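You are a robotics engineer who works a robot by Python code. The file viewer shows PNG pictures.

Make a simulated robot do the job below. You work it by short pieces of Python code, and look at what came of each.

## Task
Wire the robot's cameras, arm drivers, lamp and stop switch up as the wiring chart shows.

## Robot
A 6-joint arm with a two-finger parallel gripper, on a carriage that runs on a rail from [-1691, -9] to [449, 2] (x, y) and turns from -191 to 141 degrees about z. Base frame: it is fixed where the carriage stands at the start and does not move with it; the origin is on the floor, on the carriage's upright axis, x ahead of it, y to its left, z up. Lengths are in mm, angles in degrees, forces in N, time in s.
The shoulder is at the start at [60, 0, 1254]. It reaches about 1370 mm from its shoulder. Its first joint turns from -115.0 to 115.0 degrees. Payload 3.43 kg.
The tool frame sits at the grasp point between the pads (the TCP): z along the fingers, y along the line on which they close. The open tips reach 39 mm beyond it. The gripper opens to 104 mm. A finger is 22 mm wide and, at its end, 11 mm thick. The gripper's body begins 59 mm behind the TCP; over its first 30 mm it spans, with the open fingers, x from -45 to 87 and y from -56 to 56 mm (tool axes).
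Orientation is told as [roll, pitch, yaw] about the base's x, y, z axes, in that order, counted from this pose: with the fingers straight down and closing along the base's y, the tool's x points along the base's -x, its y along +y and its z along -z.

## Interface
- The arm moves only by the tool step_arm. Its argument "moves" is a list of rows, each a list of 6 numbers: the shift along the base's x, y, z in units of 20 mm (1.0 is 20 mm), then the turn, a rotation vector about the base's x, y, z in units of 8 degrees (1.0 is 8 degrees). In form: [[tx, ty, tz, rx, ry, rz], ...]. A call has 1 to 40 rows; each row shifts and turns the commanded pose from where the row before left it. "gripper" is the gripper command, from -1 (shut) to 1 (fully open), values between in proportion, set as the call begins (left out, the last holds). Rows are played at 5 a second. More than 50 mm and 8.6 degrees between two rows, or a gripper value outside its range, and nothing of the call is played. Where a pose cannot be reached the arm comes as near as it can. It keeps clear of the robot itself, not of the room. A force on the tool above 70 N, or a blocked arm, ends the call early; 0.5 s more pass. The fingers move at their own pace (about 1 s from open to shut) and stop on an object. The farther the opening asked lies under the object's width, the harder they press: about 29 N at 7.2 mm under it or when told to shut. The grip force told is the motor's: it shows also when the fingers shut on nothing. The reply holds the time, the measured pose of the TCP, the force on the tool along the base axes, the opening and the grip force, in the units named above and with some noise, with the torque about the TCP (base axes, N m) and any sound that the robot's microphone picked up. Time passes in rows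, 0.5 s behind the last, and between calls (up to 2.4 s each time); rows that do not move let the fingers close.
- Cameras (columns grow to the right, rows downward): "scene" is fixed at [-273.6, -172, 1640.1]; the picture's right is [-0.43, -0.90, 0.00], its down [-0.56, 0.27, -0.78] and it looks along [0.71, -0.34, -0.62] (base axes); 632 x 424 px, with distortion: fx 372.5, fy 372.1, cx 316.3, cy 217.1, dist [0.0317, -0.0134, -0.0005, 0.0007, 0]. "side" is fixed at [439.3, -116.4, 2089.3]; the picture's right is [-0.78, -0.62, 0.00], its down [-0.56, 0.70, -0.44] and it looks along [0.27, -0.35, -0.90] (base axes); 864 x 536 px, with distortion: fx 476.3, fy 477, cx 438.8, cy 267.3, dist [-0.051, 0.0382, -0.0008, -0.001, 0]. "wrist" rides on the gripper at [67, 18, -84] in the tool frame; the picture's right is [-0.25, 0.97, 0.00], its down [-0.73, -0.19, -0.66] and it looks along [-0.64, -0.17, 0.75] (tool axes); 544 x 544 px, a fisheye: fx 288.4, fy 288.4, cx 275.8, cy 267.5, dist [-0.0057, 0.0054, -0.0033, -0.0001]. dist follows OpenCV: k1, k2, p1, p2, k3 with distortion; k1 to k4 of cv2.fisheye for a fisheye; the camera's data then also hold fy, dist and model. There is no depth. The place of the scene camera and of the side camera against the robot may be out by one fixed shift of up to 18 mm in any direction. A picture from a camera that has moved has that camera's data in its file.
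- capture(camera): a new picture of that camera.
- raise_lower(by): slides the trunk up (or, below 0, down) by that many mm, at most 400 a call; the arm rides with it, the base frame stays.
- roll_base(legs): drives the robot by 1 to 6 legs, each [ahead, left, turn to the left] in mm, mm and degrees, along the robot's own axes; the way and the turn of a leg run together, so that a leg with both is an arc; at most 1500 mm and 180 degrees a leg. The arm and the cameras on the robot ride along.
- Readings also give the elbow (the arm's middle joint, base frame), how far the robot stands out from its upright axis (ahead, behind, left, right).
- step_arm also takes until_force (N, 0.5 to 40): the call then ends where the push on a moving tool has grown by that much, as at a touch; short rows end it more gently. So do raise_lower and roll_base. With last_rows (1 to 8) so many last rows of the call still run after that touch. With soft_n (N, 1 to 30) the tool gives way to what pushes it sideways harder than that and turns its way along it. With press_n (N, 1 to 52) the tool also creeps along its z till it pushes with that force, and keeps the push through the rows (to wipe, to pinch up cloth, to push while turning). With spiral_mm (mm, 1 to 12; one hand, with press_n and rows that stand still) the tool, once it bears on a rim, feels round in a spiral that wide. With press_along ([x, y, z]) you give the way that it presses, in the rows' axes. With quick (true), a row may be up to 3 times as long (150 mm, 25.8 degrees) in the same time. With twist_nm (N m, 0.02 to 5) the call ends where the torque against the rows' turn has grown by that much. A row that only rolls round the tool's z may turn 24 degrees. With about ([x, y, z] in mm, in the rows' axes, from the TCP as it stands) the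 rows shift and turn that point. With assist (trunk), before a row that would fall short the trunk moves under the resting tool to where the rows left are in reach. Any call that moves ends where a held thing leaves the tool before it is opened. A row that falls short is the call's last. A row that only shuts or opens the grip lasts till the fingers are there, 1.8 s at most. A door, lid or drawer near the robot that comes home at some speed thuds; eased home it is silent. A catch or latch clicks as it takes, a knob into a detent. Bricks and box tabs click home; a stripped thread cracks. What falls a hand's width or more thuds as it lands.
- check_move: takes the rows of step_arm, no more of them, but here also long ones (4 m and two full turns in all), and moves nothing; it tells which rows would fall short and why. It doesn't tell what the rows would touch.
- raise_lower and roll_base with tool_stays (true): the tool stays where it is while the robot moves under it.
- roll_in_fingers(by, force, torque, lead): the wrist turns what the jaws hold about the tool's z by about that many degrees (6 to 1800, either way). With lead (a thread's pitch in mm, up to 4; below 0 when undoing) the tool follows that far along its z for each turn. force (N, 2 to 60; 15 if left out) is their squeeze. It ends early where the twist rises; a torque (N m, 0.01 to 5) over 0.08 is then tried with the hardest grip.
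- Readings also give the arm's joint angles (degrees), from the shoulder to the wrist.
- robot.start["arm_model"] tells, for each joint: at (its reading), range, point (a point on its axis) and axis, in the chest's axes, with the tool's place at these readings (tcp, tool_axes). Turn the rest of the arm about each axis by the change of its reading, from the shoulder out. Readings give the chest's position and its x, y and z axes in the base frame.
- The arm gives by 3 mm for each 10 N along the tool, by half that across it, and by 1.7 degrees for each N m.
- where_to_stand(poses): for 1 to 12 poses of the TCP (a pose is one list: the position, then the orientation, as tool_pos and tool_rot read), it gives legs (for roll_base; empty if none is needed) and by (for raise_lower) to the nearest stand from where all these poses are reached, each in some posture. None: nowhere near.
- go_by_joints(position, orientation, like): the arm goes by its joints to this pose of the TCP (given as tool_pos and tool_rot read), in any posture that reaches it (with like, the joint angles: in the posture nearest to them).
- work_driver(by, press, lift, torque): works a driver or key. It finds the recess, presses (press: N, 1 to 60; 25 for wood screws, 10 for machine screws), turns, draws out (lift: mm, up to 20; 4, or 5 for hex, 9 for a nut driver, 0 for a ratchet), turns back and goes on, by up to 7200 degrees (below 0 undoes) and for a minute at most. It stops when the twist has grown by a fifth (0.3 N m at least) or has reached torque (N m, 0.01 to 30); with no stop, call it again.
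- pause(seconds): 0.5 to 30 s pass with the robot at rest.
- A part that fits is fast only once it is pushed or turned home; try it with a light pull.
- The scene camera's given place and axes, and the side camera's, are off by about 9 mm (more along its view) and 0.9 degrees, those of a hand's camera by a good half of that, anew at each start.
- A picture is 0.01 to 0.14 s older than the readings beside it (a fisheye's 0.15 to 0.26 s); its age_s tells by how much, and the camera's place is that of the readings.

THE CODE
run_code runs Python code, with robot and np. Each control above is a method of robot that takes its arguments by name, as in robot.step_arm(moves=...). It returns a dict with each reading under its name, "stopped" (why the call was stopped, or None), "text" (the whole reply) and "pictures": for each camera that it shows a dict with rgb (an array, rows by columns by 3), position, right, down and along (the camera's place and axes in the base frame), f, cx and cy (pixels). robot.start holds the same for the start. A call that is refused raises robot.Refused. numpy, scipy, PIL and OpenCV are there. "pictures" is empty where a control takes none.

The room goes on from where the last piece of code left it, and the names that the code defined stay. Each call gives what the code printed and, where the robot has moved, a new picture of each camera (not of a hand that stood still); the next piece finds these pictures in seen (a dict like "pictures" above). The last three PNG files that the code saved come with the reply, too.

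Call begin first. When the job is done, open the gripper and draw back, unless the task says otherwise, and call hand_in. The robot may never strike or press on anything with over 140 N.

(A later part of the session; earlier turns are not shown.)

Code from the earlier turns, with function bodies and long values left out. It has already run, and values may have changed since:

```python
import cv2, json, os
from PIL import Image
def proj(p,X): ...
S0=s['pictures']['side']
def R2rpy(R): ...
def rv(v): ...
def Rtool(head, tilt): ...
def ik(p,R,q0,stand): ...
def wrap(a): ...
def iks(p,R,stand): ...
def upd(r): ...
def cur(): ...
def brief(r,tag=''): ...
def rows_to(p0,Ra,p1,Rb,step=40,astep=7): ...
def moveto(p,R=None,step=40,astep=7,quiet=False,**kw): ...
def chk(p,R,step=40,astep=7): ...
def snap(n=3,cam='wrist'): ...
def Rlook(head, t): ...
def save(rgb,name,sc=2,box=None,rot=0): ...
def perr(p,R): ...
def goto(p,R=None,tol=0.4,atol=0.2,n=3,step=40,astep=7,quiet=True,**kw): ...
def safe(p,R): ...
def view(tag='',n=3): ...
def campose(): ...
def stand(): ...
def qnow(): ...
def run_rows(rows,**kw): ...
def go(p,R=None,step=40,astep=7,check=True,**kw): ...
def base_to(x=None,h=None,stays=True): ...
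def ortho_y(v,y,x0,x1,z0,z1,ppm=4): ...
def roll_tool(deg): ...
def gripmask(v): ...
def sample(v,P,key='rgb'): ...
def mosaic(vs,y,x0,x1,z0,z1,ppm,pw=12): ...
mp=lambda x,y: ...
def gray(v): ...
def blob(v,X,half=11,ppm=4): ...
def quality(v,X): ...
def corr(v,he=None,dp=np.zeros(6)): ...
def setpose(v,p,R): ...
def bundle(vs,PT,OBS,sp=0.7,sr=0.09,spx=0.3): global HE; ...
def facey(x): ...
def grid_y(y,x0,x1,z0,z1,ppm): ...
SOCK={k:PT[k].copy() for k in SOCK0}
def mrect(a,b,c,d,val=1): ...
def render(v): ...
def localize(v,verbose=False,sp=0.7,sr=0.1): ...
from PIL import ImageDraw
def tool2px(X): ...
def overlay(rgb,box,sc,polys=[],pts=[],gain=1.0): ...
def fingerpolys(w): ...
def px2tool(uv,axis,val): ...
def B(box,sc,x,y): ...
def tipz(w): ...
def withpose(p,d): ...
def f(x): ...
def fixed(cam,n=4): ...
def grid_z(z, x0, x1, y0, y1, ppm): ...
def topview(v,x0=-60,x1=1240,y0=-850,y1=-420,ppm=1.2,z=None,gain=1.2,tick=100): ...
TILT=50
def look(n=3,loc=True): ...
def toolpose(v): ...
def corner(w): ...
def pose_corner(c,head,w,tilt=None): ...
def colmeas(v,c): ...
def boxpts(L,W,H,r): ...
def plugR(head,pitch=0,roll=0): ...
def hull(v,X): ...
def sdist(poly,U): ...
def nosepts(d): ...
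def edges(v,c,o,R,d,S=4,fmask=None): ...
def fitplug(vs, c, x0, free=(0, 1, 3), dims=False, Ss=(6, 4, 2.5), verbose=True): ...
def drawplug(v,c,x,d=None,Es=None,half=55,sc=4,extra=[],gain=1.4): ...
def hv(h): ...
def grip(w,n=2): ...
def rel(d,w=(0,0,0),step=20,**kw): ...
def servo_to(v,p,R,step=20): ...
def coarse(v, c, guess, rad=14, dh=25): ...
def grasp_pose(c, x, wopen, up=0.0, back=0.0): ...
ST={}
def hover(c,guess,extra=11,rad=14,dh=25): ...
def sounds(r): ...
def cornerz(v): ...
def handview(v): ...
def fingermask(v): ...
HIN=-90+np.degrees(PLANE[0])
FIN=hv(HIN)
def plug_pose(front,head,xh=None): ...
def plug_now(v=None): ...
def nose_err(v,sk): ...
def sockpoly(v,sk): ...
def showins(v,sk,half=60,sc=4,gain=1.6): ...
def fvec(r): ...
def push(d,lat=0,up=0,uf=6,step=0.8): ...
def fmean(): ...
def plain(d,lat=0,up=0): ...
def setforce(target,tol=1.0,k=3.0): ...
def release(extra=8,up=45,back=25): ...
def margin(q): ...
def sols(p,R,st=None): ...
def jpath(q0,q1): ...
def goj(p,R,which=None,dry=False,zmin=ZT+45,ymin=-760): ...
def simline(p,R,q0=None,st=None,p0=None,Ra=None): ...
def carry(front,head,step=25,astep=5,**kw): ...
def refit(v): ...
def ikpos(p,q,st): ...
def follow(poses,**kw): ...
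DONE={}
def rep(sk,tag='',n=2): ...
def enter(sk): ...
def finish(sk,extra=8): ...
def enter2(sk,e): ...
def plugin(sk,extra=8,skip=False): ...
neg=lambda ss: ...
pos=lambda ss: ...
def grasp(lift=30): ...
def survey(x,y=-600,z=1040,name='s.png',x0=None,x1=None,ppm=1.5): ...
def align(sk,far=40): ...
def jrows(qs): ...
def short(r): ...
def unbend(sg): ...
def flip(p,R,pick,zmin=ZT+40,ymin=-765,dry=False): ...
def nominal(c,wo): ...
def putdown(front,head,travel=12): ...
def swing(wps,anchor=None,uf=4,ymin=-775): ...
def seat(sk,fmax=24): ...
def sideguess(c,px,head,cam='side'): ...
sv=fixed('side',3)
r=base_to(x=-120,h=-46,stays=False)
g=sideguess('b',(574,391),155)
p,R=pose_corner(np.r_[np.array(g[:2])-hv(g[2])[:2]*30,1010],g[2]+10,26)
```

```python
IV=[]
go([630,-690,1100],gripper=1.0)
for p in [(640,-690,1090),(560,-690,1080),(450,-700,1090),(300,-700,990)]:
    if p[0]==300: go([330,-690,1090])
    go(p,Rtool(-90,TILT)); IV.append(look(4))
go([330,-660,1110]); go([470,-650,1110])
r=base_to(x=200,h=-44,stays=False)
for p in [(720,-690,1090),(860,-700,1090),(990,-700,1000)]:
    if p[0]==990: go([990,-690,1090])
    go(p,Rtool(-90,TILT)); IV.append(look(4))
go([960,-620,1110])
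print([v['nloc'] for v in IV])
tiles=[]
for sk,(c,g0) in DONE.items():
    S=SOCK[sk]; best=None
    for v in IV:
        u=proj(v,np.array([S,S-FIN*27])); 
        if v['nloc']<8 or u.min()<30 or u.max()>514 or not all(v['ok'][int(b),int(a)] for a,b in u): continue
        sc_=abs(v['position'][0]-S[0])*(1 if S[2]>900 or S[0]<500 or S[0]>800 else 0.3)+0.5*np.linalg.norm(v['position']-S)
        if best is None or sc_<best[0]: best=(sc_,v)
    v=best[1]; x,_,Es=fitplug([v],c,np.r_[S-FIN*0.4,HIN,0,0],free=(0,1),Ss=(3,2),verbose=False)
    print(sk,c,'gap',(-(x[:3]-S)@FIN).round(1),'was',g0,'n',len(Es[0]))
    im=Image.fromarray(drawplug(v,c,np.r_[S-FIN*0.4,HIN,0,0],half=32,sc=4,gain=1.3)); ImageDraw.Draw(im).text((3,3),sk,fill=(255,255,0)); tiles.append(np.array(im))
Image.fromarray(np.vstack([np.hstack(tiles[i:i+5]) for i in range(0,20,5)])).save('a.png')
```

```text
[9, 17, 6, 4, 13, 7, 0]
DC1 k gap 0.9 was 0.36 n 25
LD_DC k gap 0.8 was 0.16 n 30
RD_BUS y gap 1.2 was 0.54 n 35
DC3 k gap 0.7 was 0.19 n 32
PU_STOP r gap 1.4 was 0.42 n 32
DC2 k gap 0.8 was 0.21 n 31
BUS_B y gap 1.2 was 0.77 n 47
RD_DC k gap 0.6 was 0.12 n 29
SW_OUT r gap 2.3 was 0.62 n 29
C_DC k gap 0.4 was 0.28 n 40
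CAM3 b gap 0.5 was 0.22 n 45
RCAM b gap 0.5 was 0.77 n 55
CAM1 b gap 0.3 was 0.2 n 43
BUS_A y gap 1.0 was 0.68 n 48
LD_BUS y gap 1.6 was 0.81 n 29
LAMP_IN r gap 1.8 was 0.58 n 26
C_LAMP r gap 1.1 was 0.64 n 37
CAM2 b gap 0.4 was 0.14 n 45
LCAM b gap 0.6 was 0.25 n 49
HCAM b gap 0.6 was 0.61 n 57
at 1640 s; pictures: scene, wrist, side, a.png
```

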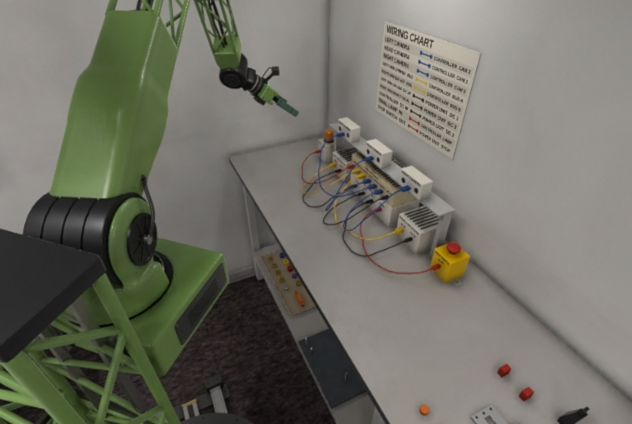

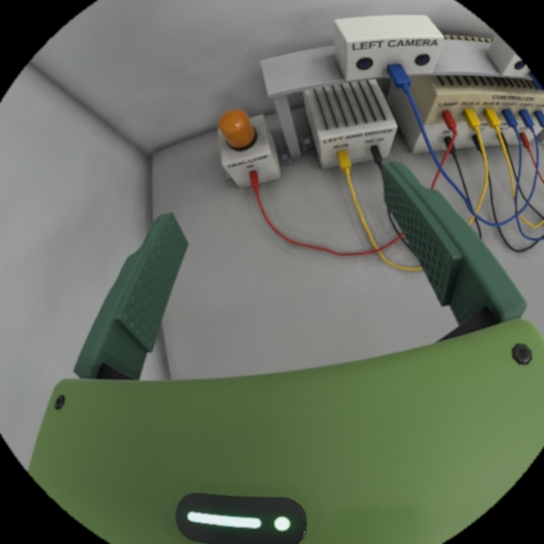

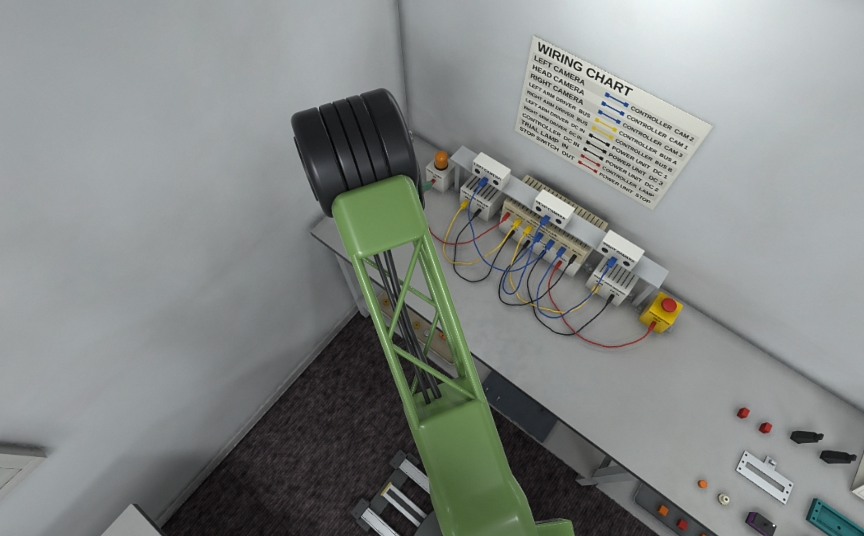

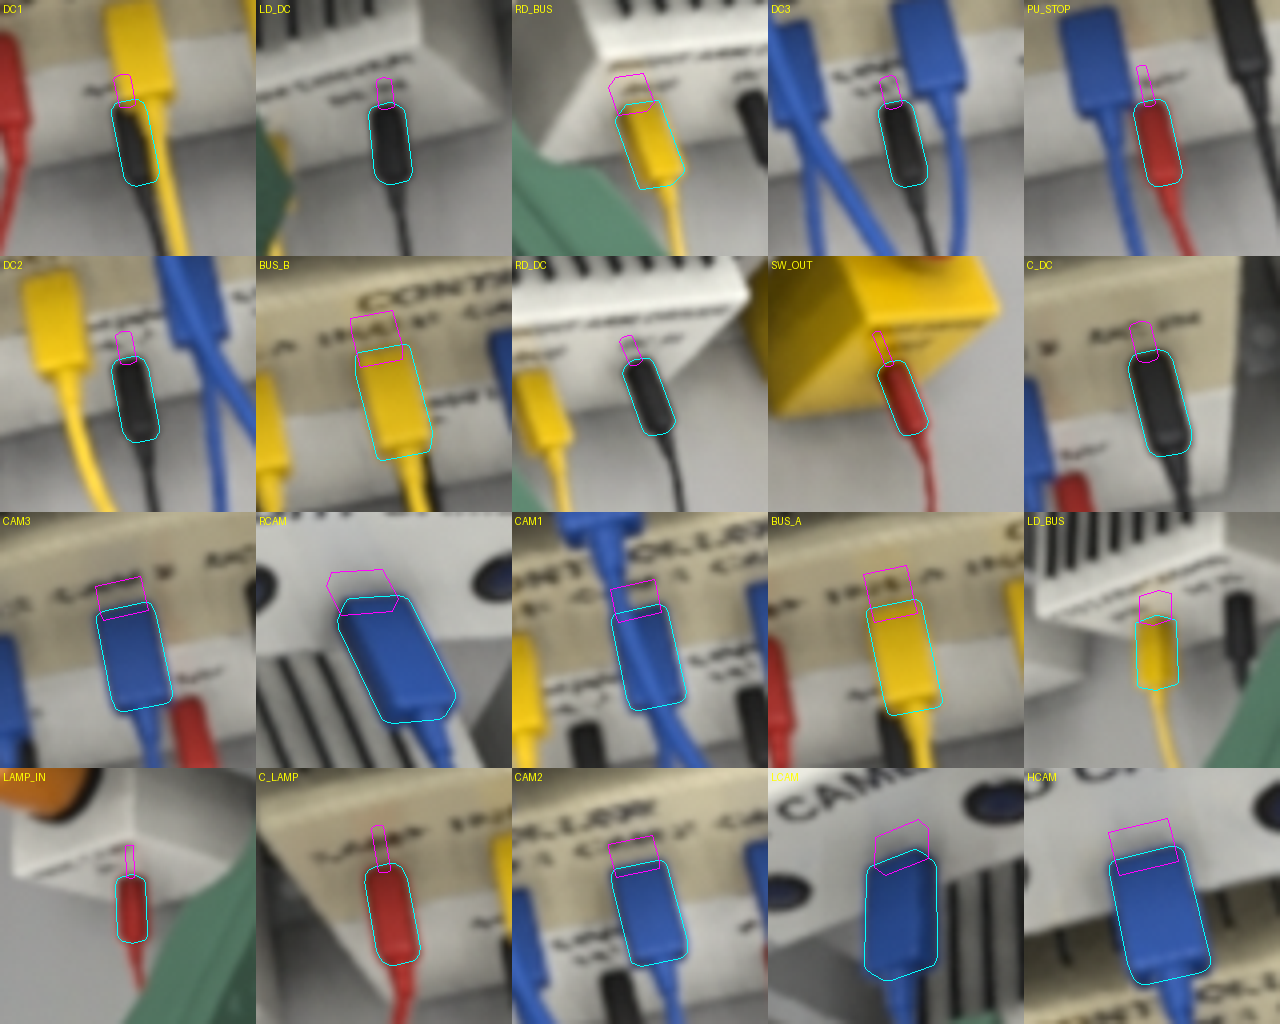

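```python
tiles=[]
for sk,v in [('SW_OUT',IV[3]),('RD_BUS',IV[3]),('LAMP_IN',IV[6]),('LD_BUS',IV[6])]:
    c=DONE[sk][0]; S=SOCK[sk]; x,_,Es=fitplug([v],c,np.r_[S-FIN*0.4,HIN,0,0],free=(0,1),Ss=(3,2),verbose=False); print(sk,(-(x[:3]-S)@FIN).round(1),len(Es[0]),v['nloc'])
    u=proj(v,S-FIN*8).astype(int); tiles.append(overlay(v['rgb'],(u[0]-32,u[1]-32,u[0]+32,u[1]+32),6,gain=1.4))
Image.fromarray(np.hstack(tiles)).save('a.png')
go([900,-480,1180])
r=upd(robot.roll_base(legs=[[0,0,40]])); brief(r)
r=upd(robot.pause(seconds=5)); print(sounds(r))
sv=snap(6,'side'); sc=snap(6,'scene')
save(sv['rgb'],'b.png',4.2,(400,135,700,365))
Image.fromarray(np.hstack([overlay(S0['rgb'],(620,270,864,536),2.6),overlay(sv['rgb'],(620,270,864,536),2.6)])).save('c.png')
```

```text
SW_OUT 0.9 42 4
RD_BUS 1.2 24 4
LAMP_IN -0.5 39 0
LD_BUS -0.4 13 0
!! time: 1641.1
tool_pos: [899.2, -484.0, 1177.4]
tool_rot: [-0.2, 50.0, 89.8]
ft_force: [-0.4, -0.8, 0.0]
torque: [0.01, 0.03, 0.01]
grip_width: 104.0
grasp_force: 0.1
joint angles: [-21.2, 43.1, 0.0, 115.6, -93.7, 44.9, -28.1]
elbow: [706.8, -241.1, 1725.9]
out of reach, approached as far as the arm can: row 5 (row 5: the arm would meet the robot's body; short by 4.0 mm and 0.0 degrees)
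joints allow a turn about the tool's z of: [200.0, -140.0]
trunk travel left (down, up): [-869.0, 121.0]
robot x, y, heading: [201.2, -0.1, -44.2]
stands out: [913.0, 1607.0, 433.0, 1580.0]
chest position: [198.4, 0.8, 1253.0]
chest axes: [[0.7175, -0.6966, 0.0003], [0.6966, 0.7175, 0.0], [-0.0002, 0.0002, 1.0]]
Traceback (most recent call last):
  File "code93", line 7, in <module>
    go([900,-480,1180])
    ~~^^^^^^^^^^^^^^^^^
  File "code10", line 16, in go
    return run_rows(rows+[[0]*6],**kw)
  File "code10", line 10, in run_rows
    print('!!',r['text']); raise RuntimeError('move stopped')
                           ^^^^^^^^^^^^^^^^^^^^^^^^^^^^^^^^^^
RuntimeError: move stopped
at 1641 s; pictures: scene, wrist, side, a.png
```

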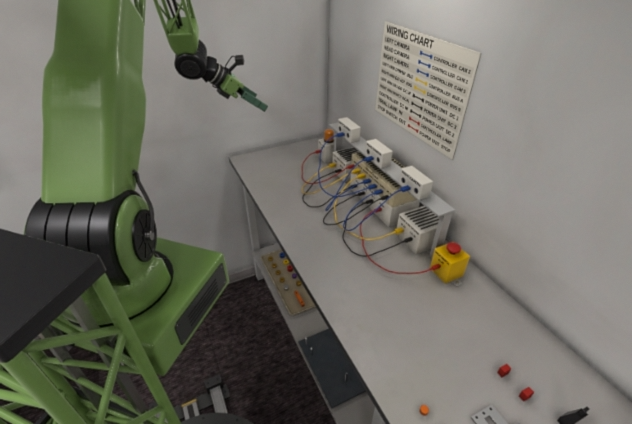

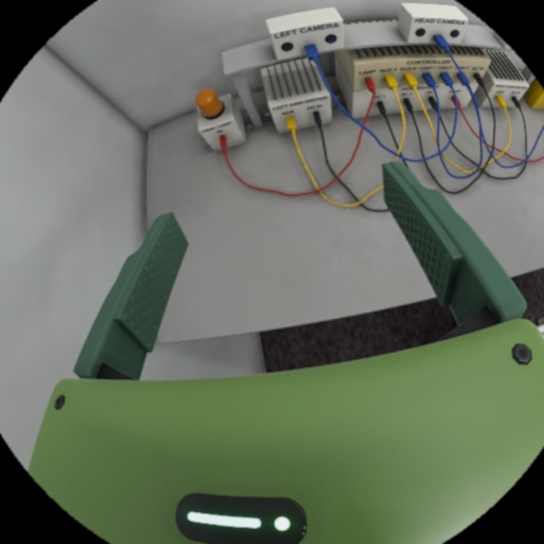

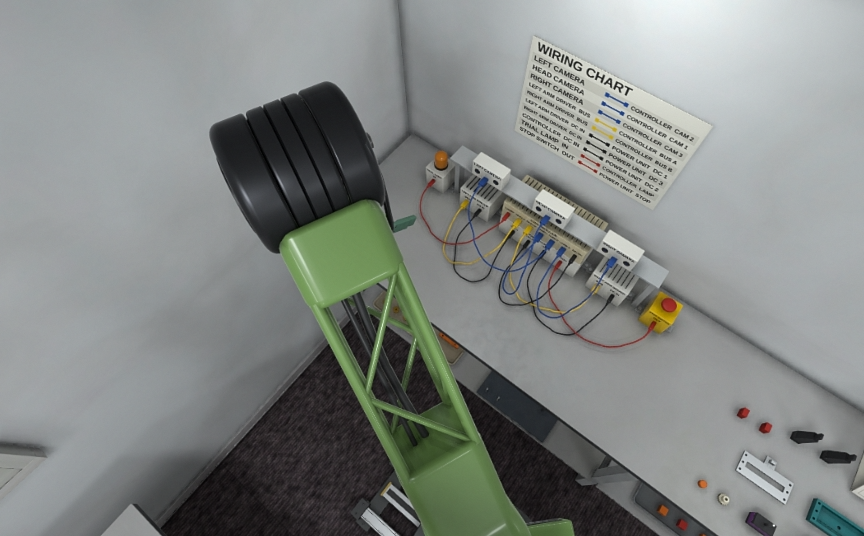

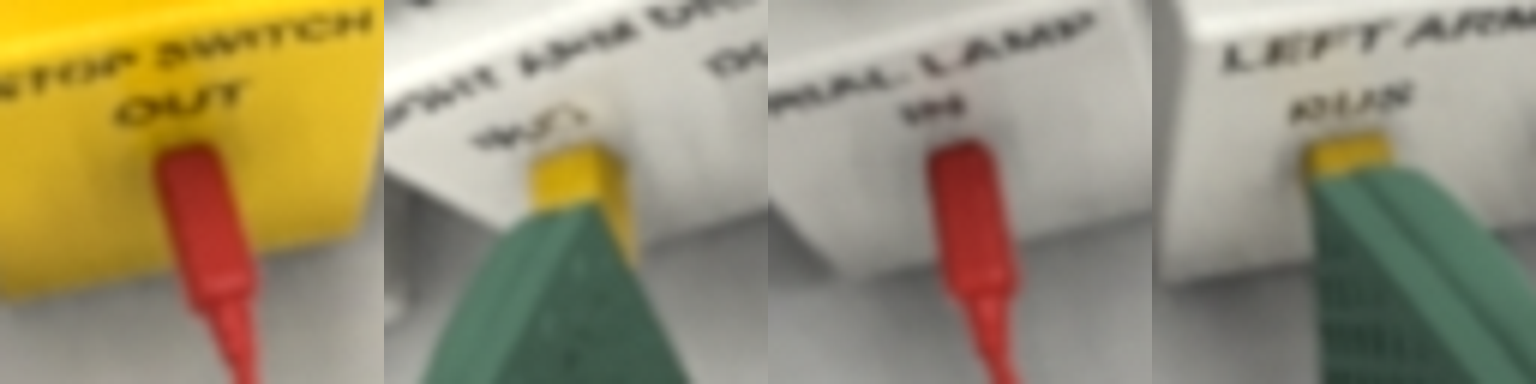

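```python
go([780,-600,1200])
r=upd(robot.roll_base(legs=[[0,0,40]])); brief(r)
r=upd(robot.pause(seconds=5)); print(sounds(r))
sv=snap(6,'side'); sc=snap(6,'scene')
save(sv['rgb'],'b.png',4.2,(400,135,700,365))
Image.fromarray(np.hstack([overlay(S0['rgb'],(620,270,864,536),2.6),overlay(sv['rgb'],(620,270,864,536),2.6)])).save('c.png')
```

```text
t 1645.1 pos [1033.9, -100.6, 1205.7] rot [0.0, 50.0, 128.9] F [-0.1, 0.9, -0.7] w 104.0 gf 0.1 q [-8, 39, 0, 121, -108, 41, -25] 
[]
at 1650 s; pictures: scene, wrist, side, b.png, c.png
```

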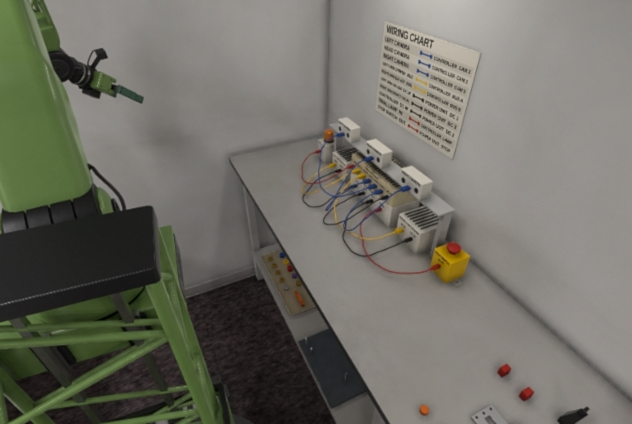

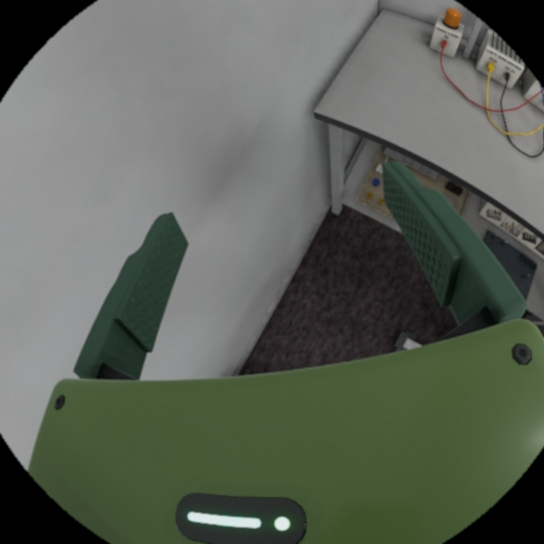

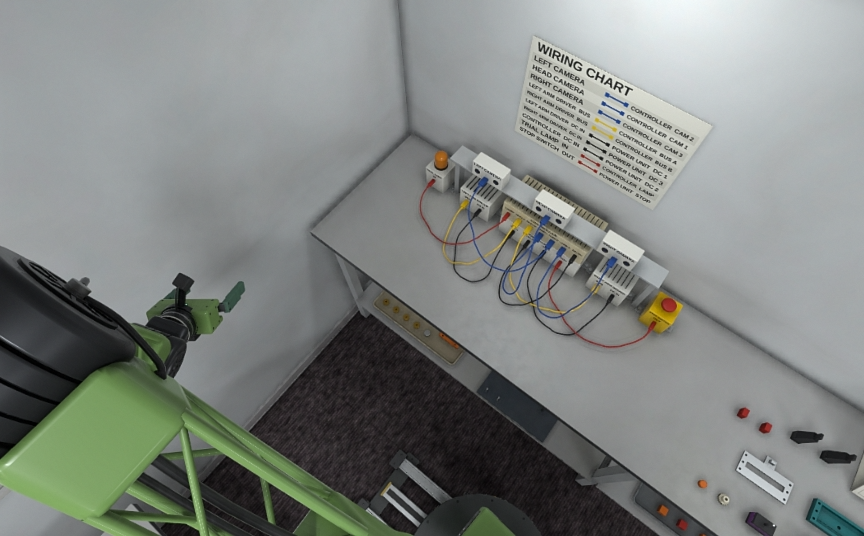

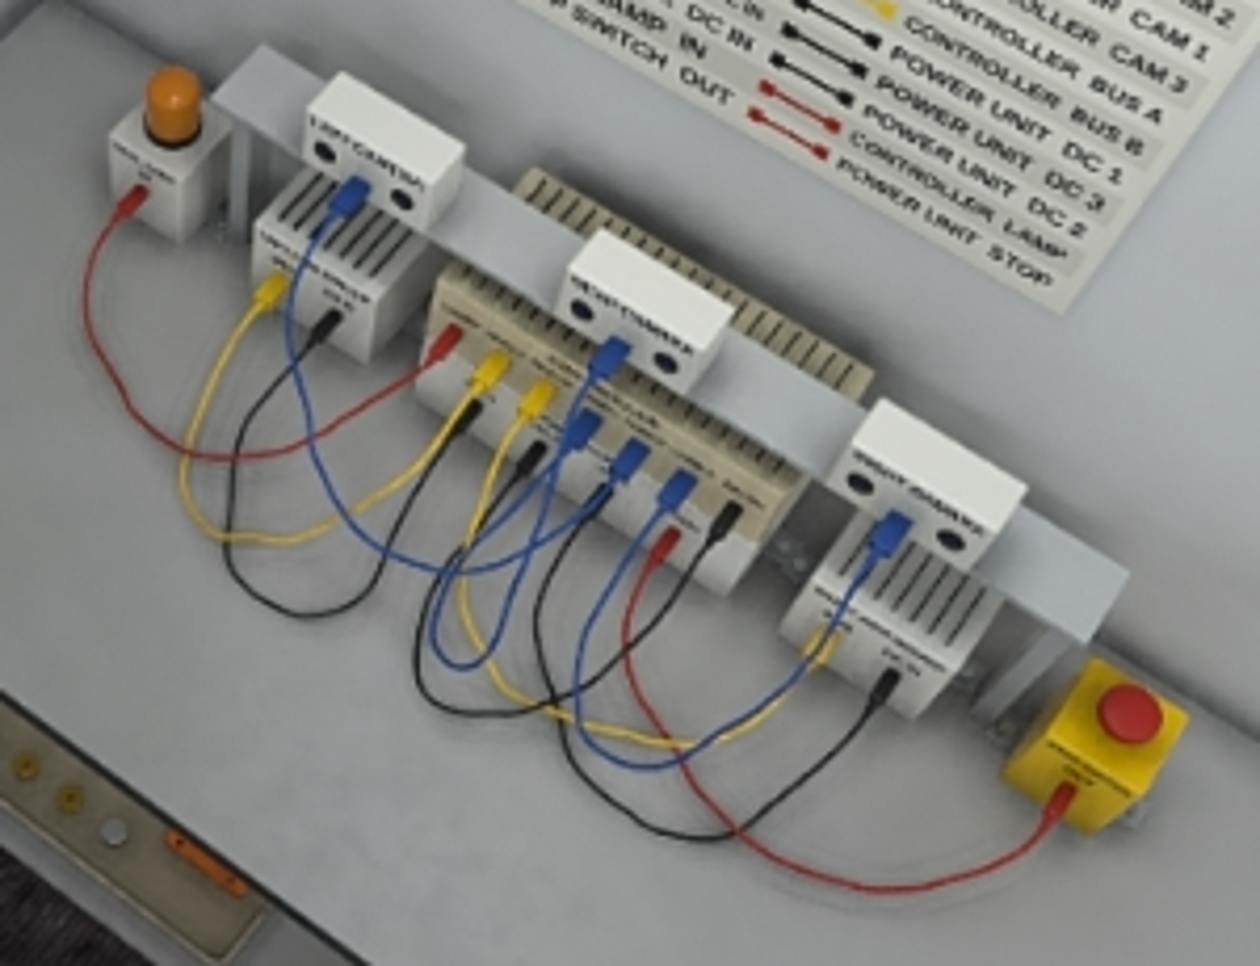

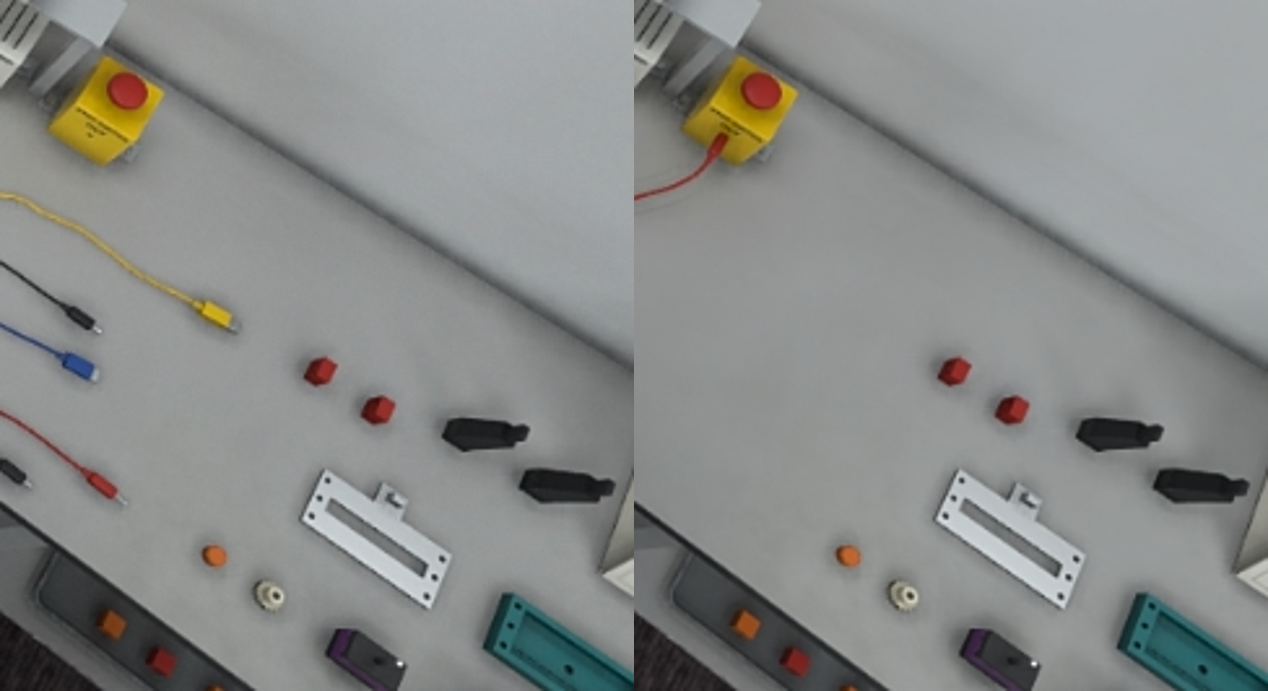

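Request:
hand_in()

```text
Handed in.
```

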